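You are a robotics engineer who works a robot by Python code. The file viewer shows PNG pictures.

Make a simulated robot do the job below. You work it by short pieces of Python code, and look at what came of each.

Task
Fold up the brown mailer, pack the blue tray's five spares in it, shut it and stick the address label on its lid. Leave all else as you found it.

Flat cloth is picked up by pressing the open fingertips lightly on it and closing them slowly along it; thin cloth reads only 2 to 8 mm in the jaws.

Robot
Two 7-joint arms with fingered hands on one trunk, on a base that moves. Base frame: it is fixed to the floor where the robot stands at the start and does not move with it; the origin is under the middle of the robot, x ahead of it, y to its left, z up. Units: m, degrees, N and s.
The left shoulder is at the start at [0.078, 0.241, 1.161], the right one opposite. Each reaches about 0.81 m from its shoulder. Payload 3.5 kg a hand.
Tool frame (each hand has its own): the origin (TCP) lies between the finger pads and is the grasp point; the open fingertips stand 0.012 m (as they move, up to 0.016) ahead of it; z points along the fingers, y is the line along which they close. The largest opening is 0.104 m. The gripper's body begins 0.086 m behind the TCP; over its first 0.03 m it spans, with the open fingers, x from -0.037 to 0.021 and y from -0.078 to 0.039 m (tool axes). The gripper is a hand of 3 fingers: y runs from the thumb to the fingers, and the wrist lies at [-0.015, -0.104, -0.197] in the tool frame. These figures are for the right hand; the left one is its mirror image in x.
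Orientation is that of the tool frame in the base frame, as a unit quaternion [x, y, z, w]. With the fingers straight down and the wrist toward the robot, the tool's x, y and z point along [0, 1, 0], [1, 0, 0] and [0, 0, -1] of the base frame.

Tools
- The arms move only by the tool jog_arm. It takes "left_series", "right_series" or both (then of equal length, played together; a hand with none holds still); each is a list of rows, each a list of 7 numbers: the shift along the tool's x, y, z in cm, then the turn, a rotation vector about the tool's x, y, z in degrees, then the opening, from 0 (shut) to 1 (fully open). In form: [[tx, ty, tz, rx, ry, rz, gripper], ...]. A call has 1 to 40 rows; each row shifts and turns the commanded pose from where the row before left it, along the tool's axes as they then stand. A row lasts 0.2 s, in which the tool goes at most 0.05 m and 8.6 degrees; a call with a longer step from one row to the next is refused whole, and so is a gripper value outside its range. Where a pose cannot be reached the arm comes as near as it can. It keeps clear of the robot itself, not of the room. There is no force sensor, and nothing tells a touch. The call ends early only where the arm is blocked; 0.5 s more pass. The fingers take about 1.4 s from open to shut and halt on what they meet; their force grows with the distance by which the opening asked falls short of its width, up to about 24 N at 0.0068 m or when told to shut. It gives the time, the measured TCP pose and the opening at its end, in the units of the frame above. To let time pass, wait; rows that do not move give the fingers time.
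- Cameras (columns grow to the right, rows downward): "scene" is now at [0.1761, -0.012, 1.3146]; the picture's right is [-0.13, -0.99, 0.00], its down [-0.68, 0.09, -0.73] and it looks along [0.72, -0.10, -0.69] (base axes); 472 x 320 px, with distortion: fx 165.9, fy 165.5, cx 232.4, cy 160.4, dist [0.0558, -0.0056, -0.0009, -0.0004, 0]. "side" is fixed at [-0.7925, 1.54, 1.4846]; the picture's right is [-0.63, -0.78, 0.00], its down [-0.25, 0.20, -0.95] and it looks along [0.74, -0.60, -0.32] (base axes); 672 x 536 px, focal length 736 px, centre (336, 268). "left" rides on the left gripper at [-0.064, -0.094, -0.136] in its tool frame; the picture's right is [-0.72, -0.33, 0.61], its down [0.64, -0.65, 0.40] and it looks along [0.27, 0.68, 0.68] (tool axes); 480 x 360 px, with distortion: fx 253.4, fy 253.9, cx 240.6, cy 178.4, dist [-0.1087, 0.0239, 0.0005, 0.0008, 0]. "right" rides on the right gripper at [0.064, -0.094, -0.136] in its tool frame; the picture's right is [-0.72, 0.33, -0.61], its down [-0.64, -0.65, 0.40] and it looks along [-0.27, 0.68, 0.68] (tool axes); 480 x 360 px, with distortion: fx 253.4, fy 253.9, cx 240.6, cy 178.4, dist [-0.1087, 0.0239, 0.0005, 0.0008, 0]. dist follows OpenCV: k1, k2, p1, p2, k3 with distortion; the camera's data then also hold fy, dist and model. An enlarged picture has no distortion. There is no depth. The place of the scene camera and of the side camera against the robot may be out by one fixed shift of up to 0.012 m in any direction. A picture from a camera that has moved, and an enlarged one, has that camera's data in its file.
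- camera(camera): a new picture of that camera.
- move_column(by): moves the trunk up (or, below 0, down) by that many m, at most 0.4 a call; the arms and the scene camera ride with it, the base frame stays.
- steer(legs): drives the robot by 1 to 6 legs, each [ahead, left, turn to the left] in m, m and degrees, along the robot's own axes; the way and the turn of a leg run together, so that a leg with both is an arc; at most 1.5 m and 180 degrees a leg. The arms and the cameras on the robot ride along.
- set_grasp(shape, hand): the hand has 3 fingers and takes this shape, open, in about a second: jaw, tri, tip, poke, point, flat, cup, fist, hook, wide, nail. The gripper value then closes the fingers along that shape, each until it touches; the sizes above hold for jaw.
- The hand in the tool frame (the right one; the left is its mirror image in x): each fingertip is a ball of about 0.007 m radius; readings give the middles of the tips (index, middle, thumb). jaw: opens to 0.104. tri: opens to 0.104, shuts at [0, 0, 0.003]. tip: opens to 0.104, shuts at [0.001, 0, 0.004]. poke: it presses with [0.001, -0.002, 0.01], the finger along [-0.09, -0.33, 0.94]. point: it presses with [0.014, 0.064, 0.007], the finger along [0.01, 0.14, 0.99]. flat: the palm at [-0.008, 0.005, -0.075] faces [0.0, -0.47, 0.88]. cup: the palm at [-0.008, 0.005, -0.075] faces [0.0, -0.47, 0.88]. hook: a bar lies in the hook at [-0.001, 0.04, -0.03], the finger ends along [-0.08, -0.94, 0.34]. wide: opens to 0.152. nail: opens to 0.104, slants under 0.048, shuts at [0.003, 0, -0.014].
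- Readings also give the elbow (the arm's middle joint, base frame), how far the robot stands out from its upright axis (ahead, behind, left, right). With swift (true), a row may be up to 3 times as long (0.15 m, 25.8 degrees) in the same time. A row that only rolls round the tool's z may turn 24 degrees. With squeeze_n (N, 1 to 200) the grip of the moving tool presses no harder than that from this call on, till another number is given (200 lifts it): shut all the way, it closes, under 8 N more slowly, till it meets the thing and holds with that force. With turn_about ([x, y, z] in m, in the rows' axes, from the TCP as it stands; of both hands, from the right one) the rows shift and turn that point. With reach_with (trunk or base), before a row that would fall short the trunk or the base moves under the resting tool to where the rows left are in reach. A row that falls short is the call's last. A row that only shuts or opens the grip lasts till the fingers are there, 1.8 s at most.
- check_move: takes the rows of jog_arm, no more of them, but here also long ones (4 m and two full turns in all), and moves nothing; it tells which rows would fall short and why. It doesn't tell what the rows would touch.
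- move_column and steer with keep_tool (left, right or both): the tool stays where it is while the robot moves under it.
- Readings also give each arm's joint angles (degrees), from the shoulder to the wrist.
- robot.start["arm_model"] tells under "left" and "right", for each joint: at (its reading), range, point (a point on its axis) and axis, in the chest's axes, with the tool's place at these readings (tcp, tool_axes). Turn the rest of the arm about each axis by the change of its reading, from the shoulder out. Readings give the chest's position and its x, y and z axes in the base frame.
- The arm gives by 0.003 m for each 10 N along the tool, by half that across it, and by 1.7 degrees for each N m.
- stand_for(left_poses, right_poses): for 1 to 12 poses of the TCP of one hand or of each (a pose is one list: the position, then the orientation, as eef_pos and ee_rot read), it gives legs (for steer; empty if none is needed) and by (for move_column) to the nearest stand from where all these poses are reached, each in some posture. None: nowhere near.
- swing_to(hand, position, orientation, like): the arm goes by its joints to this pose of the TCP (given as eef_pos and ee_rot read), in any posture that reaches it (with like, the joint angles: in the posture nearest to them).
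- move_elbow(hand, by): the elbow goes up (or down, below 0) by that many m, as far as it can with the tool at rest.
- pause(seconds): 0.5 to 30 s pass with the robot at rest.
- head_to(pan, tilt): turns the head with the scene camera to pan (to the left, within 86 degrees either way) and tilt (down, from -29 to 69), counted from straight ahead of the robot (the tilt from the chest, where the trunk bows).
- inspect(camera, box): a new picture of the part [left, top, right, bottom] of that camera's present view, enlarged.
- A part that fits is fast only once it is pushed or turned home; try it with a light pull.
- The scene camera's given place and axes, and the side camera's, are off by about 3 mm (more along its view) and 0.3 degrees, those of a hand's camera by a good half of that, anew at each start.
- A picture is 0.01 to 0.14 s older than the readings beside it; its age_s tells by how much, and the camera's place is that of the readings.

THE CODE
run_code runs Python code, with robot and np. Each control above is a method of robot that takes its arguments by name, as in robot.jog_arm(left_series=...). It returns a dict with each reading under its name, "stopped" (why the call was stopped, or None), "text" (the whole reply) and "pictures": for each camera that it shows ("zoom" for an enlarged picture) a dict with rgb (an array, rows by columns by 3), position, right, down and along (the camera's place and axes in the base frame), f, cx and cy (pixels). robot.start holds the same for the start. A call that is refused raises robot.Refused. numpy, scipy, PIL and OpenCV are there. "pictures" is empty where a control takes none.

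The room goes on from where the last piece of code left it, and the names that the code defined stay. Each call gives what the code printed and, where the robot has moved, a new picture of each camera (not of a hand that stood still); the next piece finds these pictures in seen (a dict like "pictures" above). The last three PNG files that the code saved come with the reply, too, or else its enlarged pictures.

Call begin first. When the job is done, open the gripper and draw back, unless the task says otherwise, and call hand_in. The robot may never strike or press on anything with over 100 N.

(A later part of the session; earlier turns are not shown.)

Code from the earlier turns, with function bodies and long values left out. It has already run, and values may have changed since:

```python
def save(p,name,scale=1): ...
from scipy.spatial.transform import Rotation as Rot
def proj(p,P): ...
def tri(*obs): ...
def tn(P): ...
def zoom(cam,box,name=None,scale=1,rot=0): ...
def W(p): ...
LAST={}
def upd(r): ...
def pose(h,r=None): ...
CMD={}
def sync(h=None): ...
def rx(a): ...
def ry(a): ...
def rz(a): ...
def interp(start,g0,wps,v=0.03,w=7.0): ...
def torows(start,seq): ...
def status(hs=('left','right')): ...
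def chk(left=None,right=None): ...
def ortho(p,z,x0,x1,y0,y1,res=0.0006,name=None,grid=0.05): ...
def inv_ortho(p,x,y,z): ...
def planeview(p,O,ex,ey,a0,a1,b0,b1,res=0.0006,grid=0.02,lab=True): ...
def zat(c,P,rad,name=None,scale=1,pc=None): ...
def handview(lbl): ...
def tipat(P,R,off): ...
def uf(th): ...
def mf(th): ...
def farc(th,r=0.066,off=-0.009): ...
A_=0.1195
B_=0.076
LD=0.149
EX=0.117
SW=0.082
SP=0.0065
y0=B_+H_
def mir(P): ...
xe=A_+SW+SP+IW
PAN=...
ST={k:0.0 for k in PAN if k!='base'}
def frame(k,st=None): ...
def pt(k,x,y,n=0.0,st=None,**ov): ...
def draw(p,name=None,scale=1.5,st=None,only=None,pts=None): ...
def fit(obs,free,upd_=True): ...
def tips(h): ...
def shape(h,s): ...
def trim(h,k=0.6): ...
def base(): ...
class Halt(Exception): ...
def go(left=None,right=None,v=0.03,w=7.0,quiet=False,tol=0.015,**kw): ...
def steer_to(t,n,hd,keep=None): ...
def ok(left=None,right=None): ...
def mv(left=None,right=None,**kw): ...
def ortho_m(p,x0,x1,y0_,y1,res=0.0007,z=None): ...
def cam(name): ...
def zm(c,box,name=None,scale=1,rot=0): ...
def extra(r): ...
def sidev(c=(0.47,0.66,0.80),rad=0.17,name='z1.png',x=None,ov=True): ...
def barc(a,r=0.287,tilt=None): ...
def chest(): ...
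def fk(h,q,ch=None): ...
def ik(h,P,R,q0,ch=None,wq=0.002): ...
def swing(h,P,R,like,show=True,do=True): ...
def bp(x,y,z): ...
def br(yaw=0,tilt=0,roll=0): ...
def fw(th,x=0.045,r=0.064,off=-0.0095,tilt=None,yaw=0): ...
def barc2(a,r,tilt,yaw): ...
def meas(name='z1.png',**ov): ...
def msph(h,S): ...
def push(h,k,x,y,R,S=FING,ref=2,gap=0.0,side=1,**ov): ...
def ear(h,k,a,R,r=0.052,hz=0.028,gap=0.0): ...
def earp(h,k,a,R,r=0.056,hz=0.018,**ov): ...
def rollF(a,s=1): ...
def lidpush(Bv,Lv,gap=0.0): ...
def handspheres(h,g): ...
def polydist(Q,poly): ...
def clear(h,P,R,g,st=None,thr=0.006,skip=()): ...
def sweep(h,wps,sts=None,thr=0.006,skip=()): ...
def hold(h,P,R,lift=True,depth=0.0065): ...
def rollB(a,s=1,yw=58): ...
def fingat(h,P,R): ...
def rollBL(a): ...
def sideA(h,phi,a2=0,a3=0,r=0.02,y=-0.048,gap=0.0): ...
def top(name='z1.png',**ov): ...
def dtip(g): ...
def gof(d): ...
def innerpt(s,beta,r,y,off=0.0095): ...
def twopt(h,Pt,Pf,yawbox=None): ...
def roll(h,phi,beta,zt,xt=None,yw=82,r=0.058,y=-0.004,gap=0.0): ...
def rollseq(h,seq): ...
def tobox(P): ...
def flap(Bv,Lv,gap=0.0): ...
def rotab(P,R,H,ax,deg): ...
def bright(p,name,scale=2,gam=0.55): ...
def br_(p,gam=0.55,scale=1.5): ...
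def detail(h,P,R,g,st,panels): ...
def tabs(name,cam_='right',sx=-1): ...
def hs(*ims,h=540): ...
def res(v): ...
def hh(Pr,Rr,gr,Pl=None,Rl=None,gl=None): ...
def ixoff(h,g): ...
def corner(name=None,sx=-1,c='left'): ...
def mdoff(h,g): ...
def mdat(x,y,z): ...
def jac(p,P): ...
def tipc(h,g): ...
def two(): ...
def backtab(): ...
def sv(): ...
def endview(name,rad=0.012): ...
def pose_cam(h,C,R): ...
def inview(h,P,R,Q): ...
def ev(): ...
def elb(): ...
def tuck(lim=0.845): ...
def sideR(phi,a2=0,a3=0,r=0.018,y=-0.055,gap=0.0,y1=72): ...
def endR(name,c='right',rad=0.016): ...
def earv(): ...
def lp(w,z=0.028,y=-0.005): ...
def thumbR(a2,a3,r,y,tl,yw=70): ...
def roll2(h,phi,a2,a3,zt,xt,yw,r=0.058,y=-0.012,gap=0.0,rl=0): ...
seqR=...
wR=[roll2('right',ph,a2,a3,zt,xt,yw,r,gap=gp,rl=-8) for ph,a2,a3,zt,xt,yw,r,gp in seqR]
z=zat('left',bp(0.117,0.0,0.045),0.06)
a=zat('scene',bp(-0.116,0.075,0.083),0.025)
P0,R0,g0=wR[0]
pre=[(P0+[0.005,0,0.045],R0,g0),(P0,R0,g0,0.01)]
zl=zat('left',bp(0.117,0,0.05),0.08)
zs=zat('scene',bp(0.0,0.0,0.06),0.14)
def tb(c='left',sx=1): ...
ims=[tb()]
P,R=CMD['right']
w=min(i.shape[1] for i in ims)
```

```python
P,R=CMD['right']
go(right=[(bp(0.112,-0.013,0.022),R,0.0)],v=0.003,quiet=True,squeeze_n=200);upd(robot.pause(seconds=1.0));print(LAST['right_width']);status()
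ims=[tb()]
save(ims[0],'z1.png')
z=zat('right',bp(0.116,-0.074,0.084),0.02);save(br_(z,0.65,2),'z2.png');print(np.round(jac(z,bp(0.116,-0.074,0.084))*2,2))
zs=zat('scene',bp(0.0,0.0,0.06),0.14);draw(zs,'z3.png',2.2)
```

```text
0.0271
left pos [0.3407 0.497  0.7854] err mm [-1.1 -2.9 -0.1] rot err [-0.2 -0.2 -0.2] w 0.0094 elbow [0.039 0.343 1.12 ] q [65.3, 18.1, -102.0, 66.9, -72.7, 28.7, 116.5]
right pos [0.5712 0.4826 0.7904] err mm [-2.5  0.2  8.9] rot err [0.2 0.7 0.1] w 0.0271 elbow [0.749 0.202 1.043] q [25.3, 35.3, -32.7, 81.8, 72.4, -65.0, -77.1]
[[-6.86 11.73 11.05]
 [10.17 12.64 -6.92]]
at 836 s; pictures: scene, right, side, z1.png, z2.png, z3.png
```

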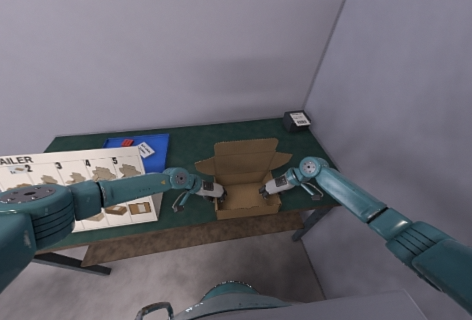

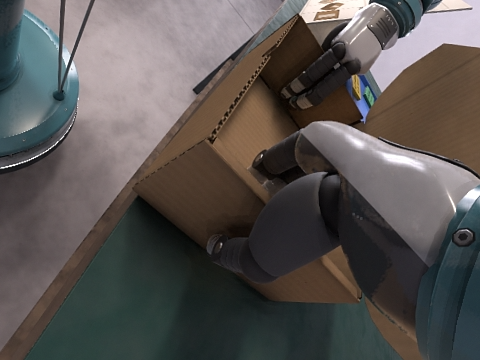

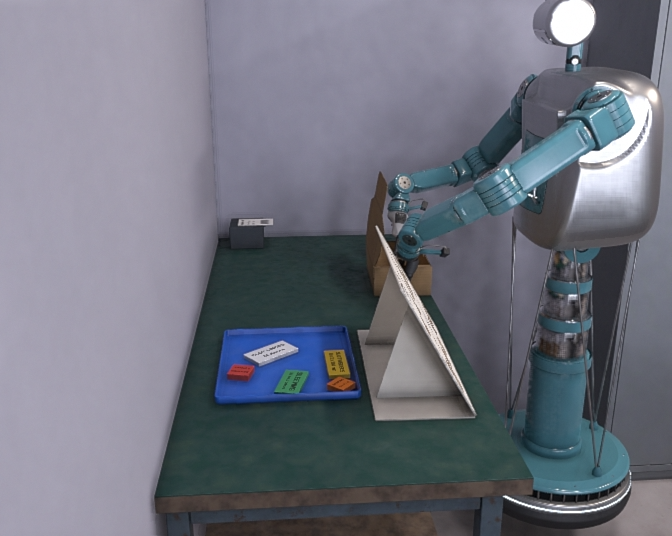

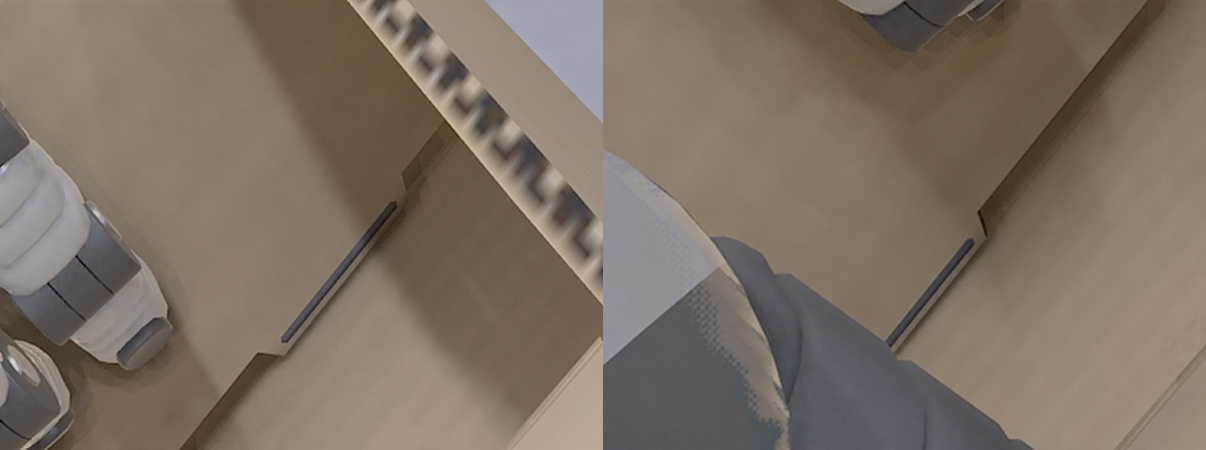

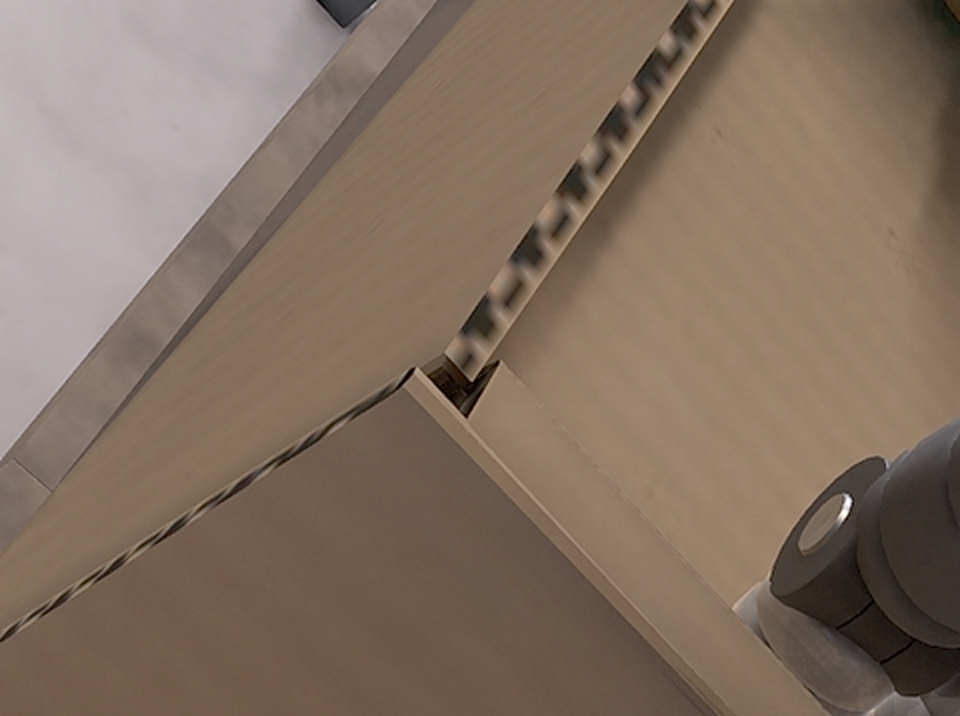

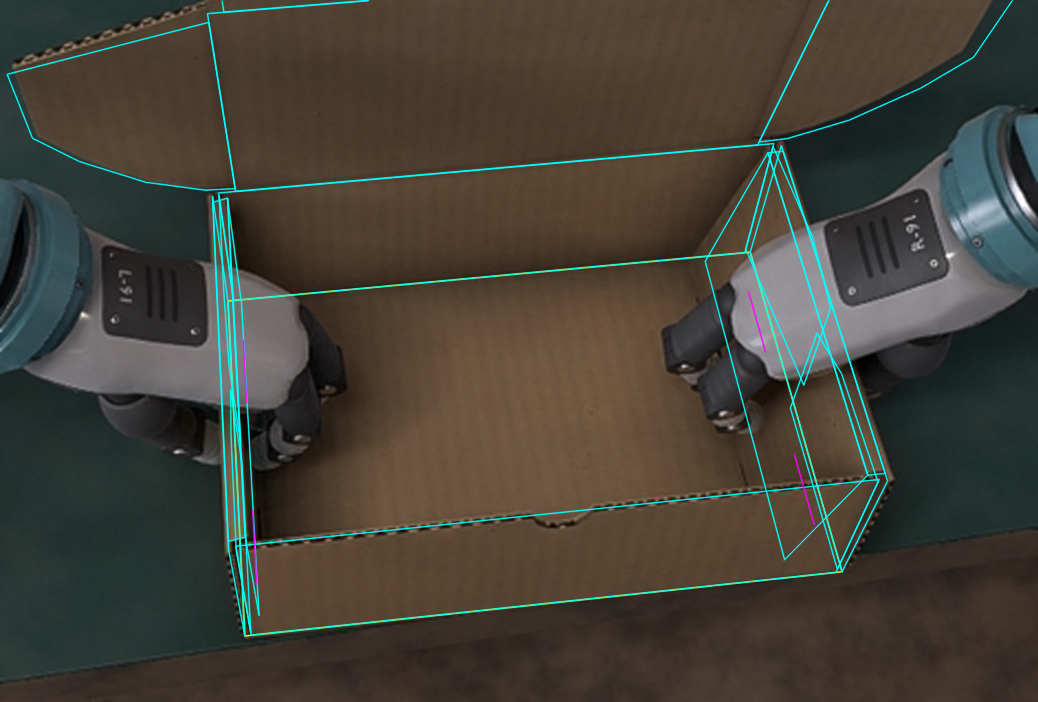

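```python
P,R=CMD['right'];go(right=[(P+[-0.002,0,0.0085],R,0.0)],v=0.002);upd(robot.pause(seconds=0.6));print(LAST['right_width'])
ims=[tb()]
P,R=CMD['right'];ay=rz(ST['yaw'])@np.array([0,1.,0])
R2_=Rot.from_rotvec(np.radians(9)*ay).as_matrix()@R;print(R[:,2],R2_[:,2])
go(right=[(P+[0.001,0,0.001],R2_,0.0)],v=0.001,w=1.5);upd(robot.pause(seconds=0.6));print(LAST['right_width'])
ims.append(tb())
w=min(i.shape[1] for i in ims);save(np.vstack([i[:,:w] for i in ims]),'z1.png')
```

```text
right pos [0.5721 0.4814 0.7904] err mm [ 0.3 -1.   0.4] rot err [0.2 0.3 0.2] w 0.0248 elbow [0.75  0.202 1.042] q [25.2, 35.6, -32.7, 82.6, 71.9, -65.1, -76.4]
0.0246
[ 0.0542  0.1358 -0.9892] [-0.101   0.1409 -0.9849]
right pos [0.5753 0.4828 0.7901] err mm [ 2.5  0.4 -0.9] rot err [-0.1 -0.1 -0.2] w 0.0182 elbow [0.752 0.195 1.038] q [23.4, 35.2, -28.2, 77.2, 82.5, -65.2, -86.5]
0.018
at 841 s; pictures: scene, right, side, z1.png
```

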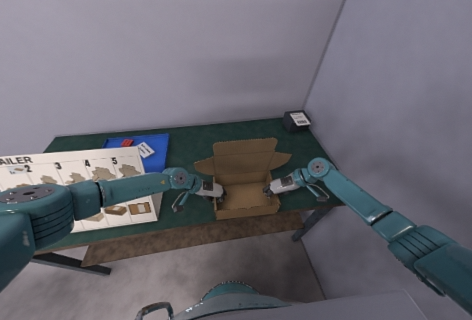

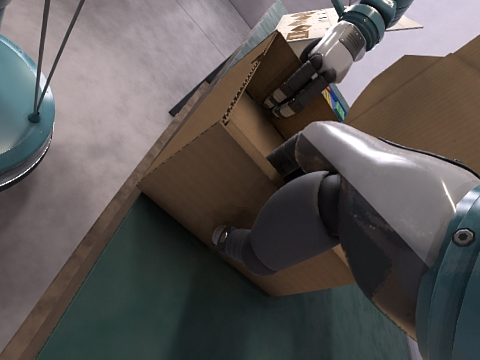

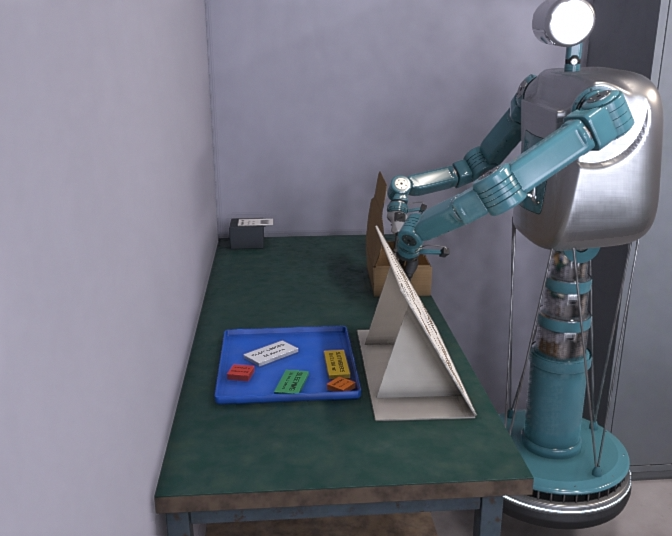

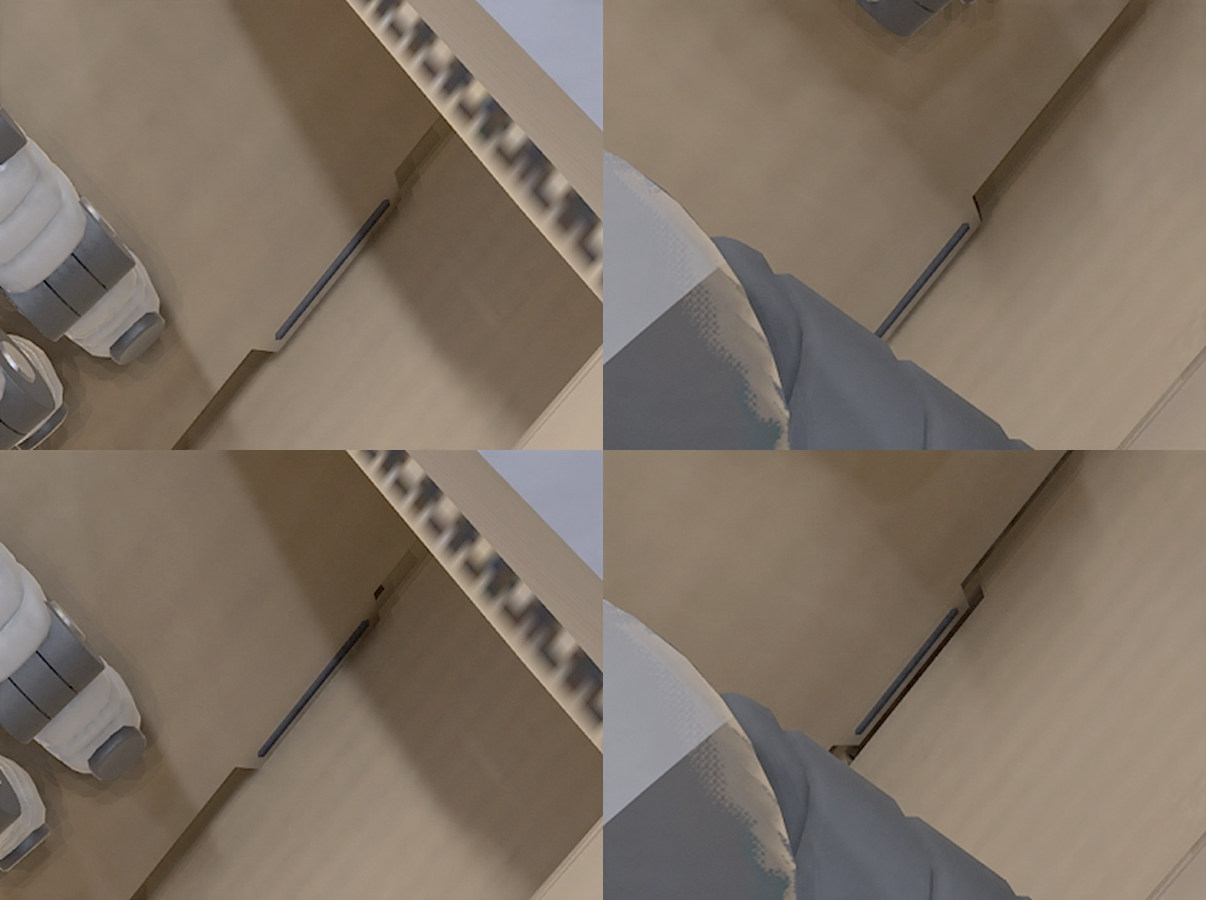

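```python
P,R=CMD['right']
go(right=[(P+[0.004,0,0.0005],Rot.from_rotvec(np.radians(4)*ay).as_matrix()@R,0.0)],v=0.001,w=1);upd(robot.pause(seconds=1.0));print(LAST['right_width'])
save(tb(),'z1.png')
z=zat('right',bp(0.116,-0.074,0.084),0.02);save(br_(z,0.65,2),'z2.png');print(np.round(jac(z,bp(0.116,-0.074,0.084))*2,2))
zs=zat('scene',bp(0.1,0.0,0.04),0.08);draw(zs,'z3.png',2.2,only=['base','R1','R3'],st=dict(ST,R3=90))
```

```text
right pos [0.5765 0.4822 0.793 ] err mm [-0.2 -0.2  1.5] rot err [ 0.1 -0.2  0.2] w 0.0127 elbow [0.749 0.19  1.038] q [23.0, 34.7, -26.2, 74.1, 87.3, -66.5, -91.7]
0.0126
[[-3.77 11.4  12.71]
 [ 7.57 13.15 -9.49]]
at 844 s; pictures: scene, right, side, z1.png, z2.png, z3.png
```

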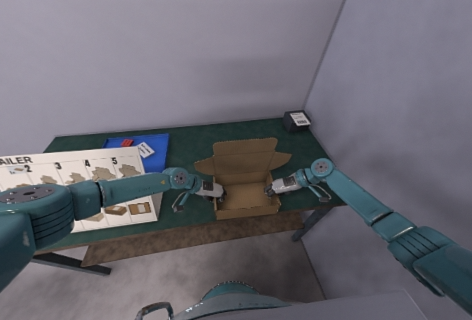

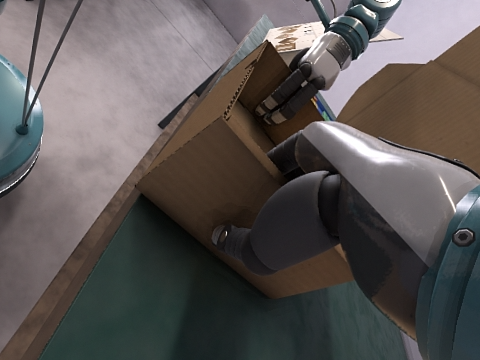

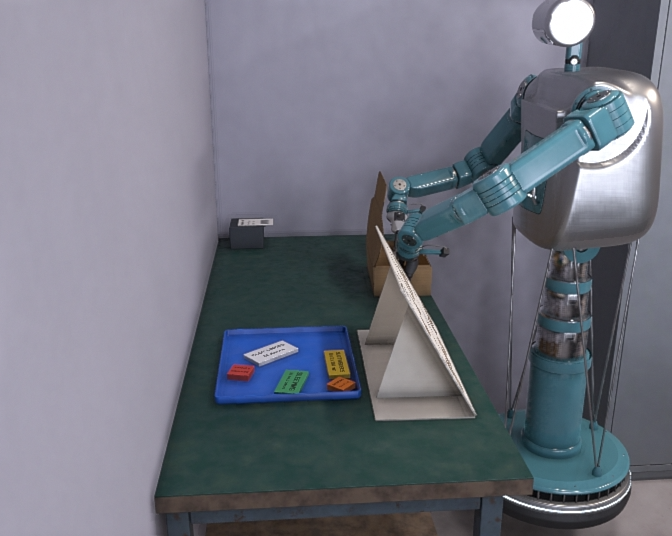

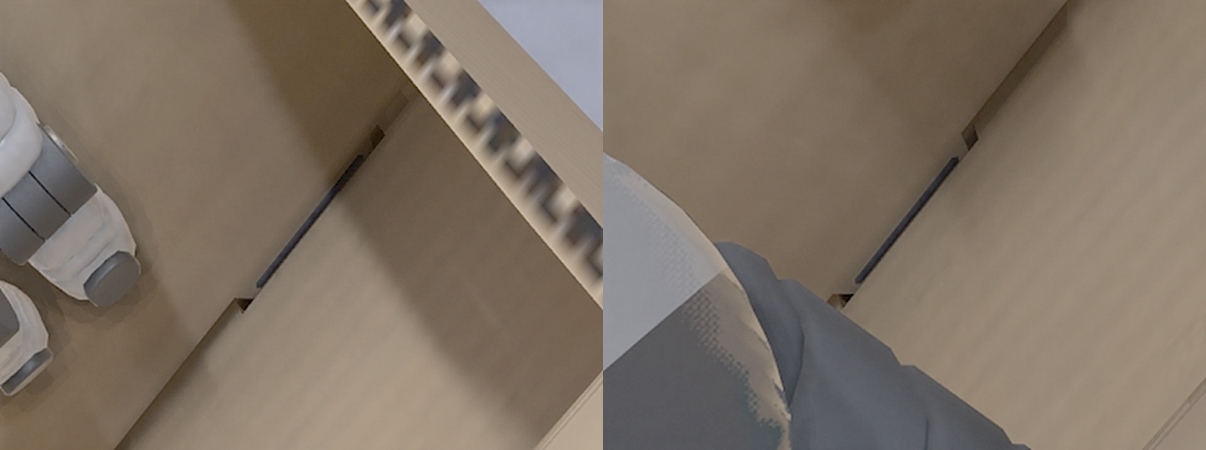

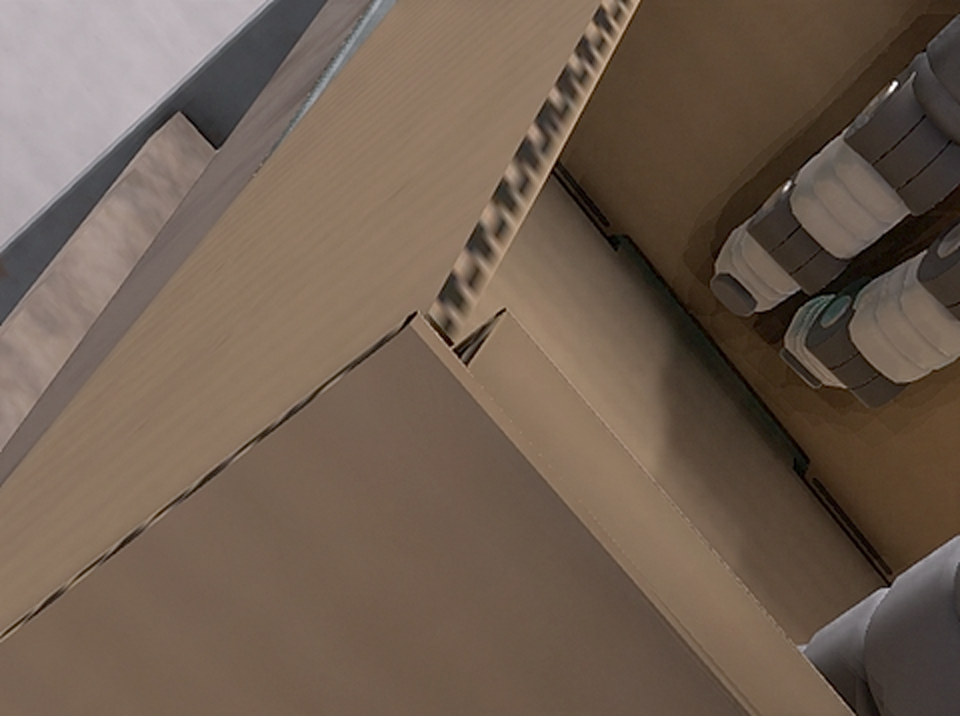

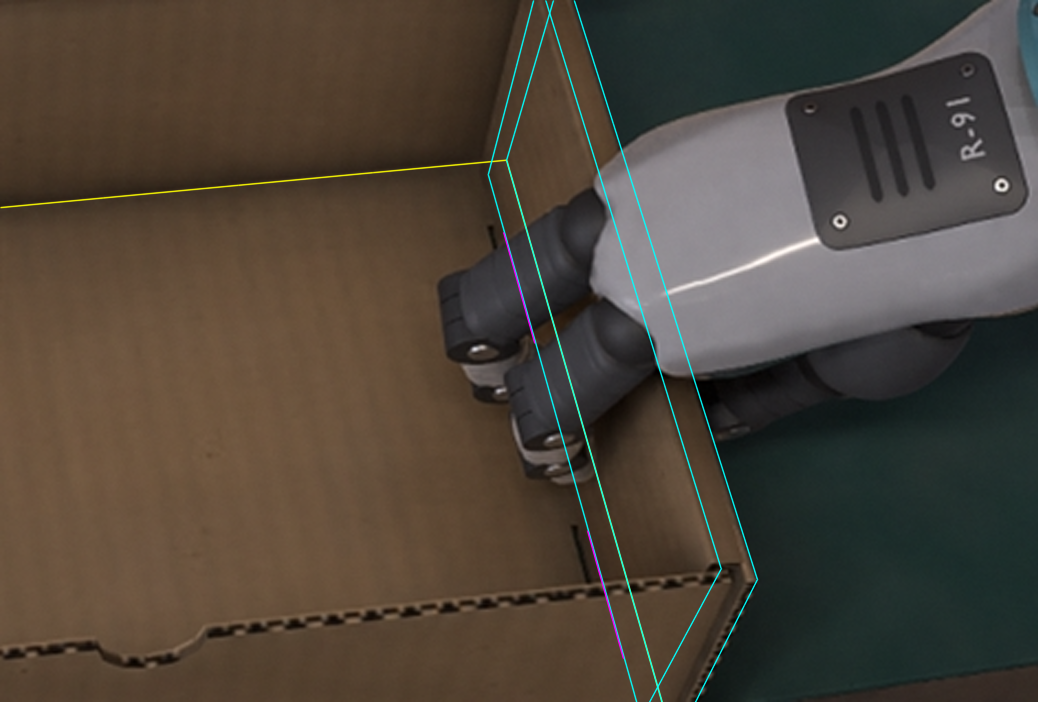

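```python
print(ST)
print(PAN)
print(A_,B_,EX,y0,LD,SW,SP,xe)
status()
```

```text
{'F': 90.95847076969112, 'FR': 90, 'FL': 90, 'B': 88.5, 'BR': 84, 'BL': 90, 'L': 13, 'LR': 0.0, 'LL': 0.0, 'T': 4, 'R1': 90, 'R2': 90, 'R3': 78, 'L1': 90, 'L2': 72, 'L3': 108, 'x': 0.46223758441295354, 'y': 0.4990177892756449, 'yaw': -1.8677114628419127, 'z': 0.7615, 'px': 0.0, 'py': 0.0}
{'base': (None, None, None, [(-0.1195, -0.076), (0.1195, -0.076), (0.1195, 0.076), (-0.1195, 0.076)]), 'F': ('base', (0, -0.076), (-1, 0), [(-0.117, -0.076), (0.117, -0.076), (0.117, -0.157), (-0.117, -0.157)]), 'FR': ('F', (0.117, 0), (0, -1), [(0.117, -0.079), (0.189, -0.079), (0.189, -0.14), (0.163, -0.153), (0.117, -0.155)]), 'FL': ('F', (-0.117, 0), (0, 1), [(-0.117, -0.079), (-0.189, -0.079), (-0.189, -0.14), (-0.163, -0.153), (-0.117, -0.155)]), 'B': ('base', (0, 0.076), (1, 0), [(-0.117, 0.076), (0.117, 0.076), (0.117, 0.157), (-0.117, 0.157)]), 'BR': ('B', (0.117, 0), (0, -1), [(0.117, 0.079), (0.189, 0.079), (0.189, 0.14), (0.163, 0.153), (0.117, 0.155)]), 'BL': ('B', (-0.117, 0), (0, 1), [(-0.117, 0.079), (-0.189, 0.079), (-0.189, 0.14), (-0.163, 0.153), (-0.117, 0.155)]), 'L': ('B', (0, 0.157), (1, 0), [(-0.11, 0.157), (0.11, 0.157), (0.11, 0.306), (-0.11, 0.306)]), 'LR': ('L', (0.11, 0), (0, -1), [(0.11, 0.16), (0.122, 0.161), (0.145, 0.174), (0.168, 0.199), (0.182, 0.223), (0.182, 0.275), (0.11, 0.3)]), 'LL': ('L', (-0.11, 0), (0, 1), [(-0.11, 0.16), (-0.122, 0.161), (-0.145, 0.174), (-0.168, 0.199), (-0.182, 0.223), (-0.182, 0.275), (-0.11, 0.3)]), 'T': ('L', (0, 0.306), (1, 0), [(-0.1045, 0.306), (0.1045, 0.306), (0.1045, 0.364), (0.099, 0.377), (0.086, 0.382), (-0.086, 0.382), (-0.099, 0.377), (-0.1045, 0.364)]), 'R1': ('base', (0.1195, 0), (0, -1), [(0.1195, -0.076), (0.2015, -0.076), (0.2015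, 0.076), (0.1195, 0.076)]), 'R2': ('R1', (0.2015, 0), (0, -1), [(0.2015, -0.073), (0.20800000000000002, -0.073), (0.20800000000000002, 0.073), (0.2015, 0.073)]), 'R3': ('R2', (0.20800000000000002, 0), (0, -1), [(0.20800000000000002, -0.073), (0.28700000000000003, -0.0705), (0.28700000000000003, 0.0705), (0.20800000000000002, 0.073)]), 'L1': ('base', (-0.1195, 0), (0, 1), [(-0.1195, -0.076), (-0.2015, -0.076), (-0.2015, 0.076), (-0.1195, 0.076)]), 'L2': ('L1', (-0.2015, 0), (0, 1), [(-0.2015, -0.073), (-0.20800000000000002, -0.073), (-0.20800000000000002, 0.073), (-0.2015, 0.073)]), 'L3': ('L2', (-0.20800000000000002, 0), (0, 1), [(-0.20800000000000002, -0.073), (-0.28700000000000003, -0.0705), (-0.28700000000000003, 0.0705), (-0.20800000000000002, 0.073)])}
0.1195 0.076 0.117 0.157 0.149 0.082 0.0065 0.28700000000000003
left pos [0.3403 0.4986 0.7846] err mm [-1.4 -1.3 -0.9] rot err [-0.2 -0.1 -0.3] w 0.0089 elbow [0.039 0.343 1.12 ] q [65.4, 18.2, -102.1, 67.2, -72.8, 28.7, 116.6]
right pos [0.5765 0.482  0.7929] err mm [-0.3 -0.3  1.4] rot err [ 0.  -0.2  0.2] w 0.0126 elbow [0.749 0.19  1.038] q [23.0, 34.8, -26.2, 74.2, 87.3, -66.5, -91.6]
at 844 s; pictures: none, as the robot has not moved
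```

```python
p=cam('scene'); save(p,'z1.png',2)
pl=cam('left'); pr=cam('right')
hs(pl['rgb'],pr['rgb']).save('z2.png') if hasattr(hs(pl['rgb'],pr['rgb']),'save') else print(type(hs(pl['rgb'],pr['rgb'])))
tb()
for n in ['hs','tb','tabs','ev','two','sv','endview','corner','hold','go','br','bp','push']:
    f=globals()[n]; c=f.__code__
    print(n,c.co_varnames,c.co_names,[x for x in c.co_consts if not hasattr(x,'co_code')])
```

```text
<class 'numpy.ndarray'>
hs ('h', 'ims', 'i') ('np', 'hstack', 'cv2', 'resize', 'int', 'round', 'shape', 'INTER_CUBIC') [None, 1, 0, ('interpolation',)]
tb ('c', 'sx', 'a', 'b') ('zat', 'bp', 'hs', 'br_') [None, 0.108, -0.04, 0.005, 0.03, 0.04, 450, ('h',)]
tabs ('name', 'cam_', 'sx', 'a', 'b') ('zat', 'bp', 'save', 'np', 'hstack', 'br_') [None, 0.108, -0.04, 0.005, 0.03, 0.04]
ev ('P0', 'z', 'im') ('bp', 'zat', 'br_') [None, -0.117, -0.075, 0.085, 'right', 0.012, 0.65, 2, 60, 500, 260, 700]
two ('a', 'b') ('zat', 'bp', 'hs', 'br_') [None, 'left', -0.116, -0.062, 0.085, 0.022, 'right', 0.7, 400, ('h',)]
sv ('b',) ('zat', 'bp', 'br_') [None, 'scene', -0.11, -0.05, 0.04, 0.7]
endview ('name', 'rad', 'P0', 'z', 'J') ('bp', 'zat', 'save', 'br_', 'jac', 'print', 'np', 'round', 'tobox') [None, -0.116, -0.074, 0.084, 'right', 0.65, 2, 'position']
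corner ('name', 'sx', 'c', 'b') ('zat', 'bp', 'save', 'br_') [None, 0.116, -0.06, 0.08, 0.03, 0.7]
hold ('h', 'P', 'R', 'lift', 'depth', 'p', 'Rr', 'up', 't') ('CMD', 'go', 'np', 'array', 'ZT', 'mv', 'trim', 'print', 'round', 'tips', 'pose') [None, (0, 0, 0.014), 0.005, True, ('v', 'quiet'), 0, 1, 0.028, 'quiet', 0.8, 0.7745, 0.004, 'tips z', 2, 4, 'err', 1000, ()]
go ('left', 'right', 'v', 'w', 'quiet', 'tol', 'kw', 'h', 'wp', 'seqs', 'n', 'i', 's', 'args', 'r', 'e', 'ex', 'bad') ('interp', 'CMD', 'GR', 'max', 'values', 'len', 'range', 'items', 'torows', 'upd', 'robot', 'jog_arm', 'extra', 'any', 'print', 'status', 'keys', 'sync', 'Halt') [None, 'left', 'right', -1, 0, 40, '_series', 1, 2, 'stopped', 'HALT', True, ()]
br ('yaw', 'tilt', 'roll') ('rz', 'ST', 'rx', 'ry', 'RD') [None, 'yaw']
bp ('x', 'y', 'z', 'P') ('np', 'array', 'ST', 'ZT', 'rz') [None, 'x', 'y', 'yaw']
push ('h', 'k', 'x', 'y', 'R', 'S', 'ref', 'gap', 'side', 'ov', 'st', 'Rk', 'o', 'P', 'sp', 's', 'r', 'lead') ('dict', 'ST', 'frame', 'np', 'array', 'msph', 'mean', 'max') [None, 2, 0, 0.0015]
at 844 s; pictures: z1.png
```

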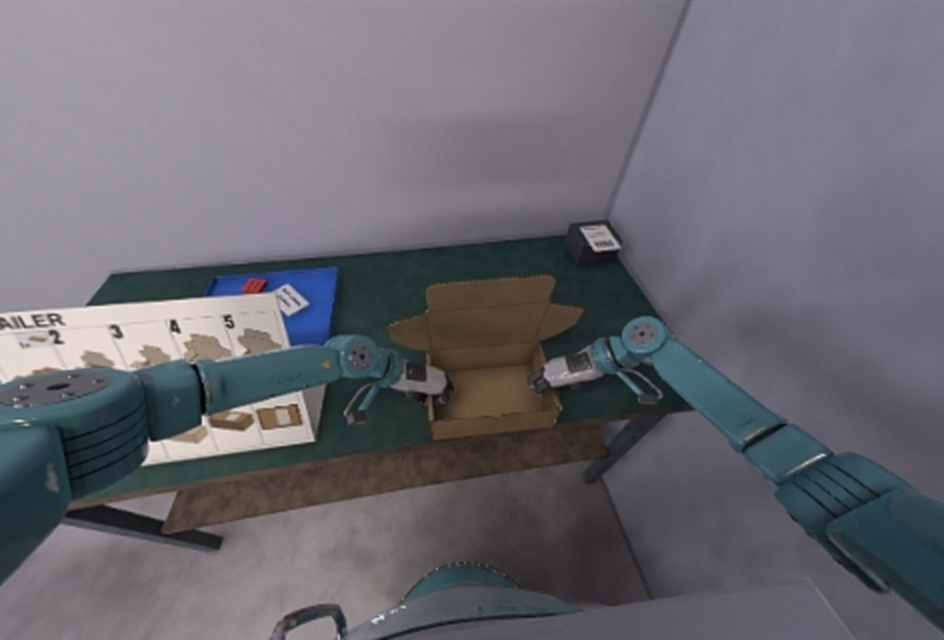

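```python
save(hs(pl['rgb'],pr['rgb']),'z1.png')
save(tb(),'z2.png')
print(CMD['right'][0],tobox(CMD['right'][0]),'\n',np.round(rz(-ST['yaw'])@CMD['right'][1],3))
print(tips('right'),tips('left'))
```

```text
[0.5768 0.4824 0.7915] [ 0.115  -0.0129  0.032 ] 
 [[-0.059 -0.983 -0.174]
 [-0.99   0.035  0.138]
 [-0.129  0.18  -0.975]]
[array([0.5654, 0.4768, 0.7905]), array([0.5656, 0.4948, 0.7939]), array([0.5839, 0.4814, 0.7905])] [array([0.3505, 0.4931, 0.7822]), array([0.3509, 0.5098, 0.7835]), array([0.3311, 0.4982, 0.7805])]
at 844 s; pictures: z1.png, z2.png
```

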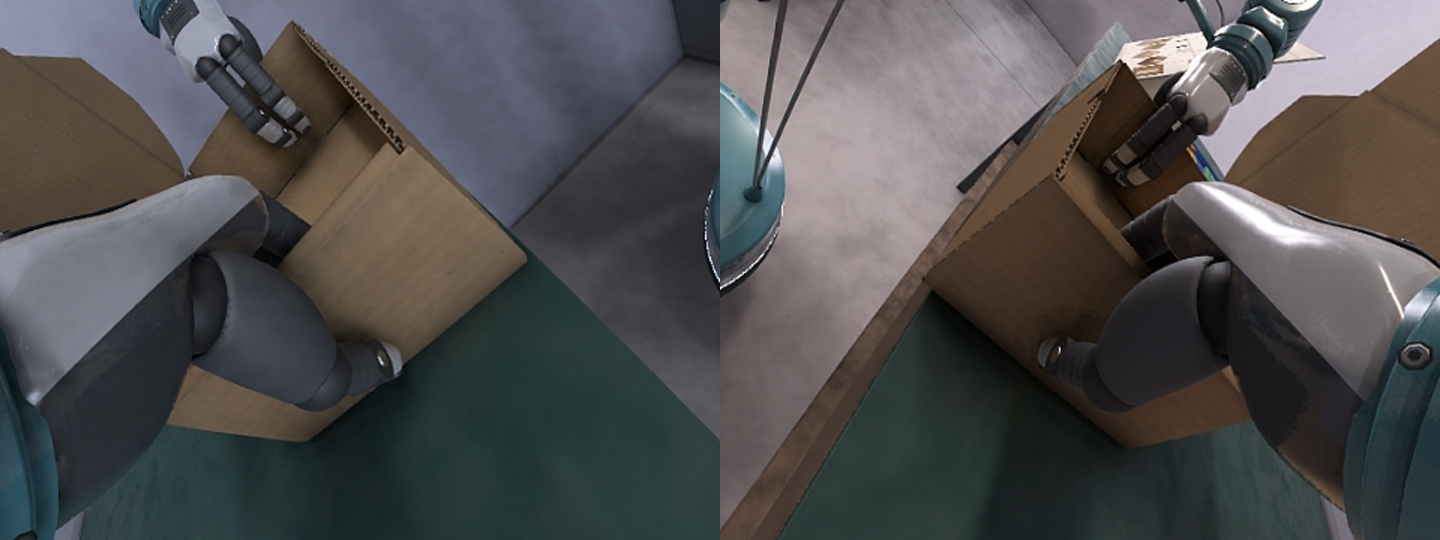

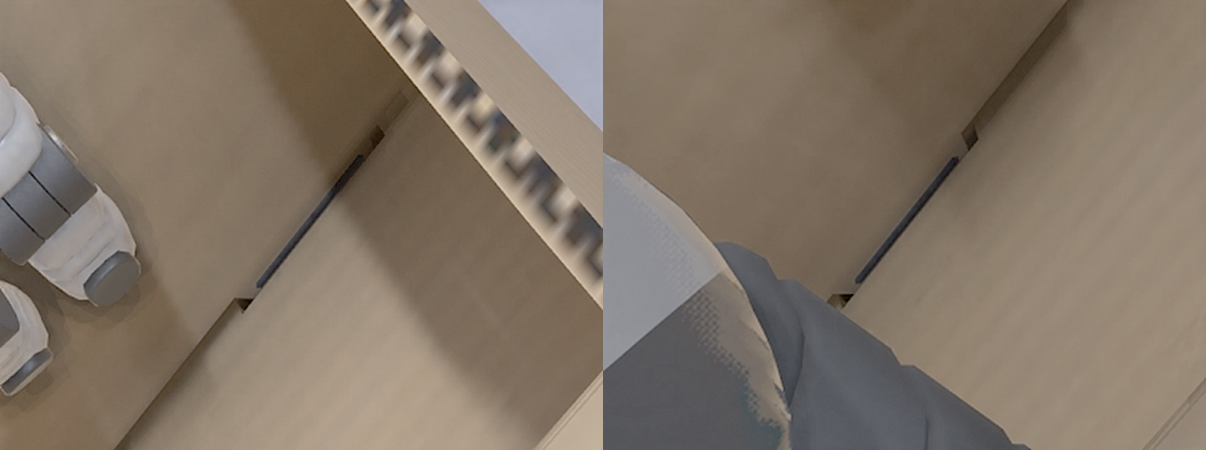

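```python
ST['R1']=90;ST['R2']=90;ST['R3']=90
P,R=CMD['right']
go(right=[(P+np.array([0,0,-0.001]),R,0.0)],v=0.001,quiet=True)
go(right=[(P+np.array([0,0,-0.001]),R,0.35)],quiet=True)
upd(robot.pause(seconds=1.5))
status()
save(tb(),'z2.png')
pl=cam('left'); pr=cam('right')
save(hs(pl['rgb'],pr['rgb']),'z1.png')
```

```text
left pos [0.3408 0.4982 0.7844] err mm [-0.9 -1.7 -1.1] rot err [-0.3 -0.  -0.3] w 0.0097 elbow [0.039 0.343 1.12 ] q [65.4, 18.1, -102.1, 67.1, -72.7, 28.7, 116.6]
right pos [0.5757 0.4821 0.7904] err mm [-1.  -0.3 -0.1] rot err [-0.  -0.1  0.2] w 0.0367 elbow [0.749 0.197 1.035] q [23.0, 34.6, -26.2, 73.9, 87.3, -66.4, -91.8]
at 847 s; pictures: scene, right, side, z2.png, z1.png
```

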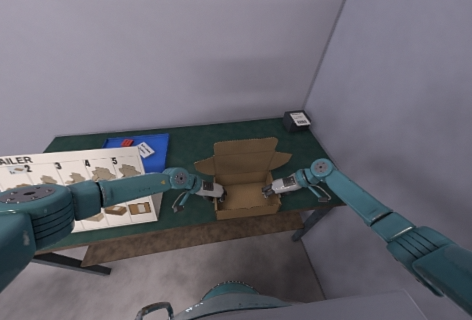

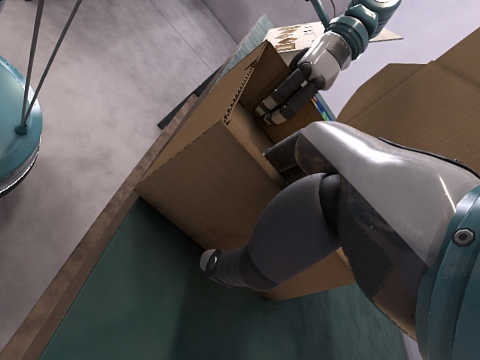

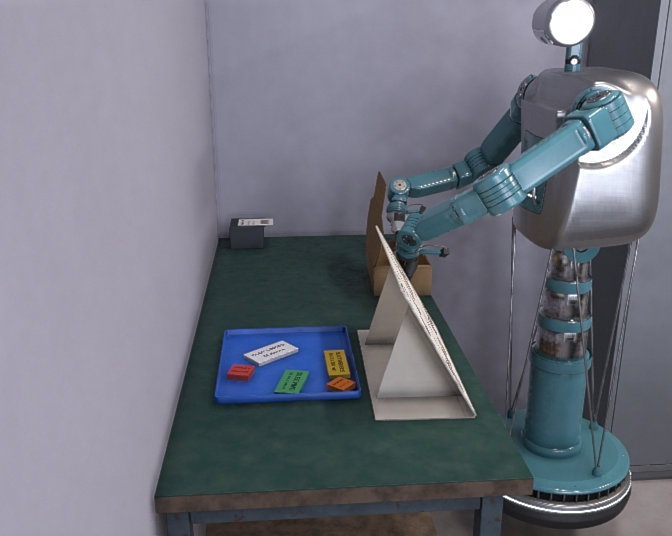

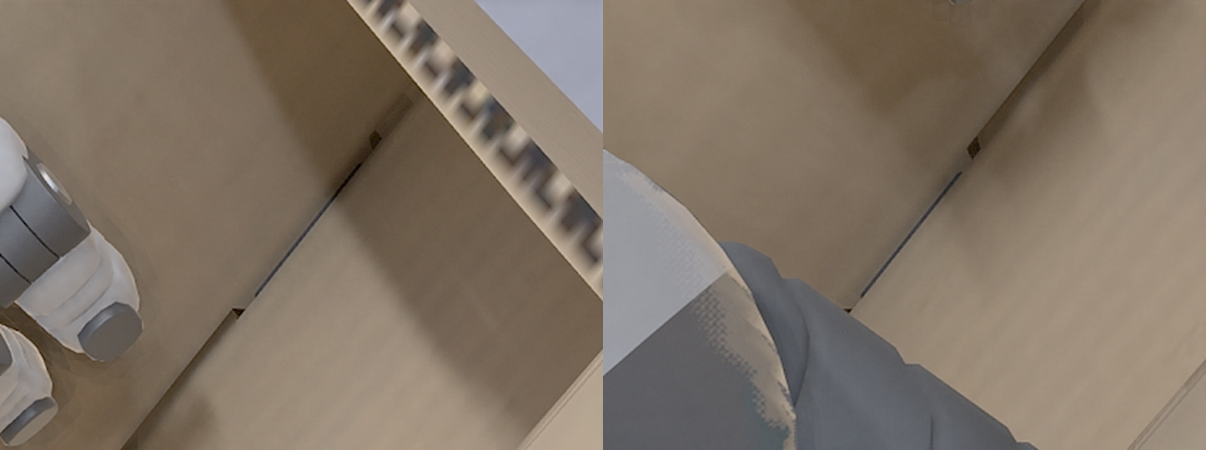

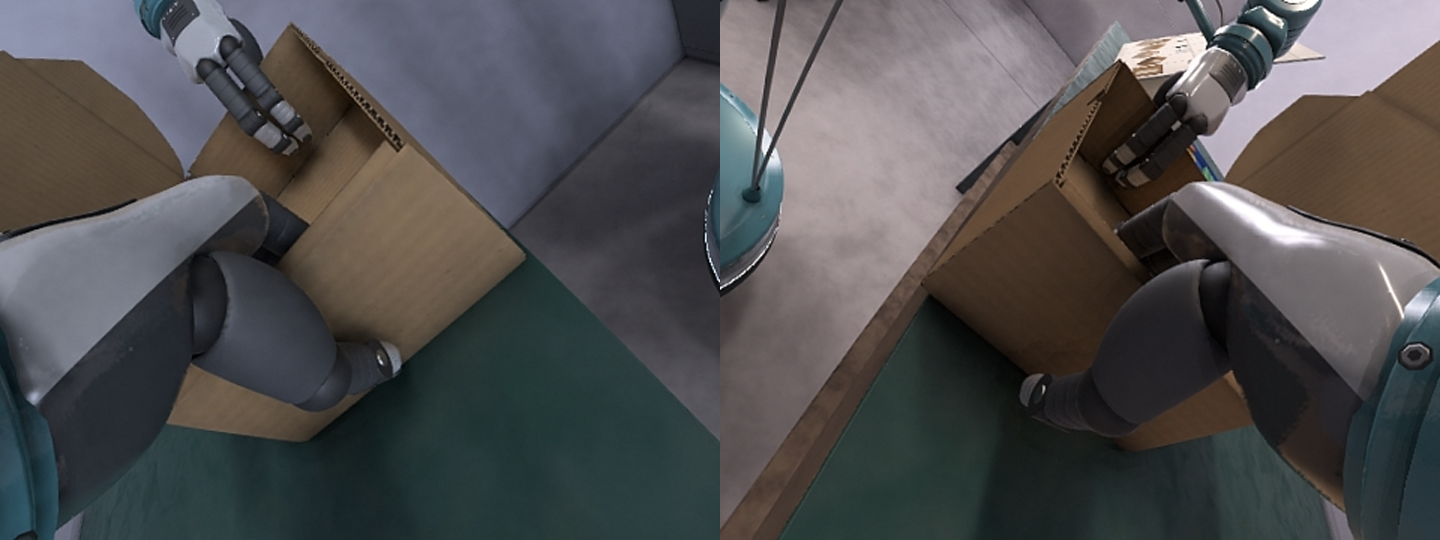

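```python
P,R=CMD['right']
R1=br(85,-5,-15)
w=[(P,R,0.5),(P+np.array([0.003,0,0.04]),R,0.5),(P+np.array([0.003,0,0.085]),R,0.5),(bp(0.09,0.01,0.125),R1,0.55)]
print(sweep('right',w))
print(ok(right=w))
```

```text
sweep right {}
{}
True
at 847 s; pictures: scene, side
```

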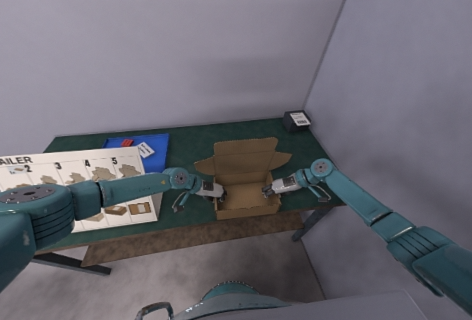

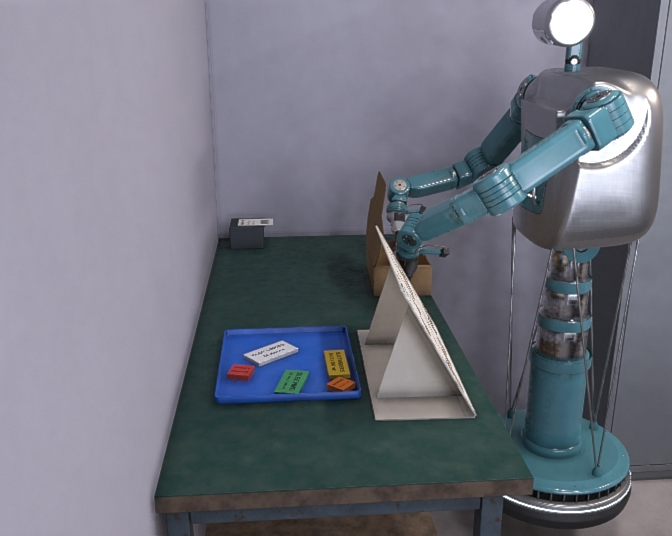

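```python
go(right=w[:1],quiet=True); go(right=w[1:],v=0.015)
tabs('z1.png')
save(tb(),'z2.png')
p=cam('scene')
z=zat('scene',bp(0,0,0.05),0.17)
draw(z,'z3.png',1.5)
```

```text
right pos [0.5519 0.5049 0.8856] err mm [-0.6 -1.2  1.1] rot err [-0.3  0.1  0.3] w 0.0558 elbow [0.765 0.214 1.063] q [29.6, 39.0, -32.8, 100.3, 63.8, -69.8, -58.3]
at 850 s; pictures: scene, right, side, z1.png, z2.png, z3.png
```

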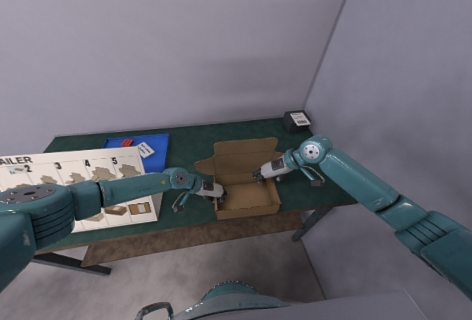

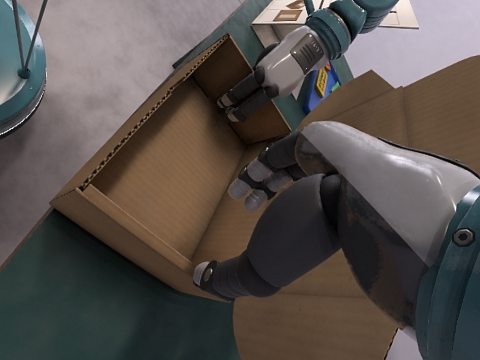

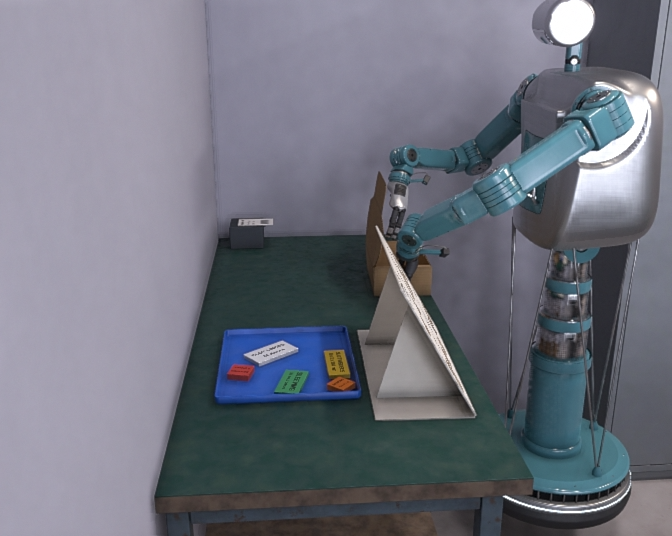

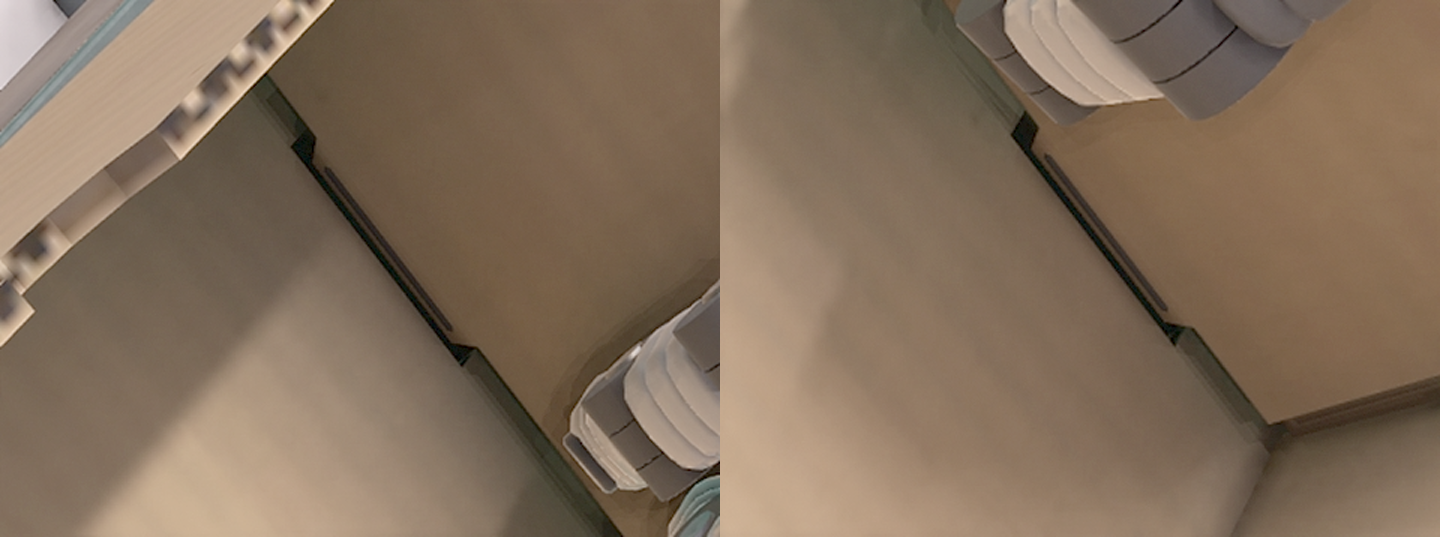

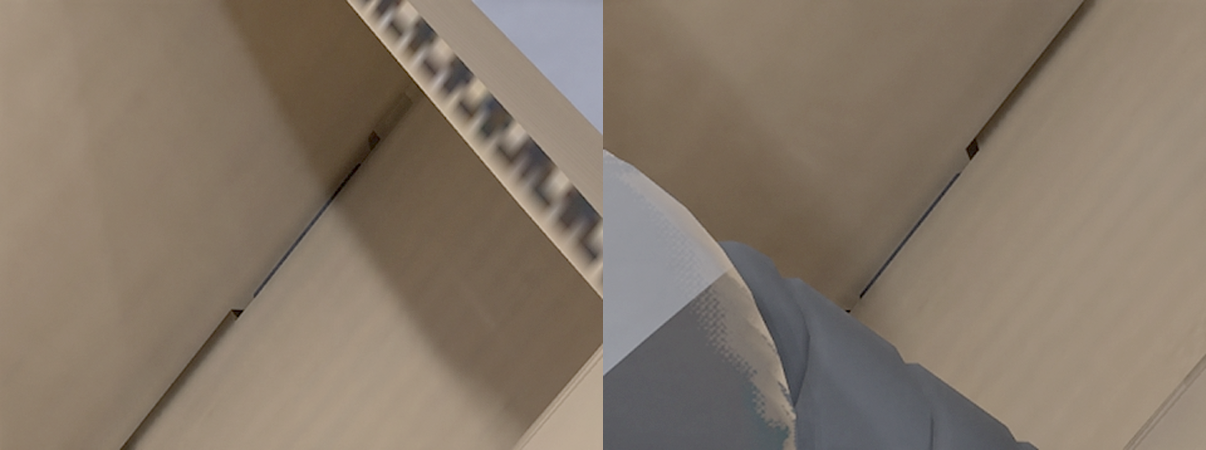

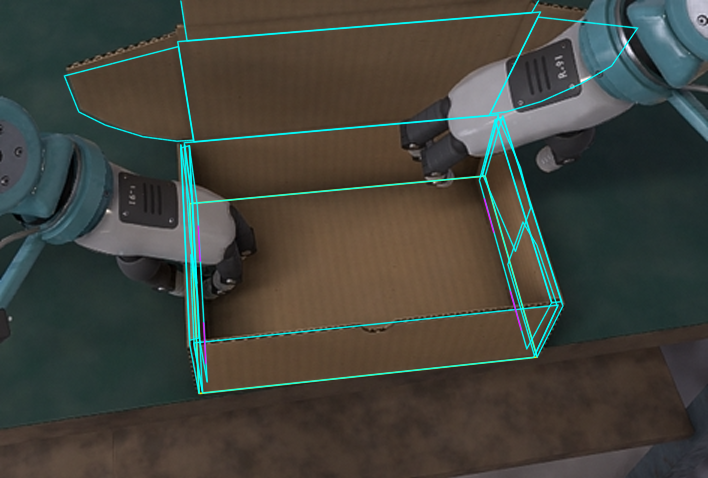

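```python
b=zat('scene',bp(-0.11,-0.05,0.07),0.04)
draw(b,'z1.png',1.5,only=['L1','L2','L3','F'])
c=zat('right',bp(-0.116,-0.062,0.08),0.03)
draw(c,'z2.png',1.5,only=['L1','L2','L3','F'])
d=zat('left',bp(-0.116,-0.062,0.08),0.03)
draw(d,'z3.png',1.5,only=['L1','L2','L3','F'])
g=0.55
Rs=br(90,14,-25); Ps=bp(-0.1126,-0.053,0.094)-Rs@ixoff('right',g)
print(Ps,tobox(Ps),ixoff('right',g),mdoff('right',g))
print(hh(Ps,Rs,g), clear('right',Ps,Rs,g))
```

```text
[0.3834 0.4527 0.8501] [-0.0773 -0.0488  0.0906] [0.006 0.035 0.003] [-0.011   0.035   0.0035]
(-5.1, 'md1', 'palm') {'L1': (np.float64(3.9), 'ix0'), 'L2': (np.float64(-1.1), 'ix0'), 'L3': (np.float64(-1.1), 'ix0')}
at 850 s; pictures: z1.png, z2.png, z3.png
```

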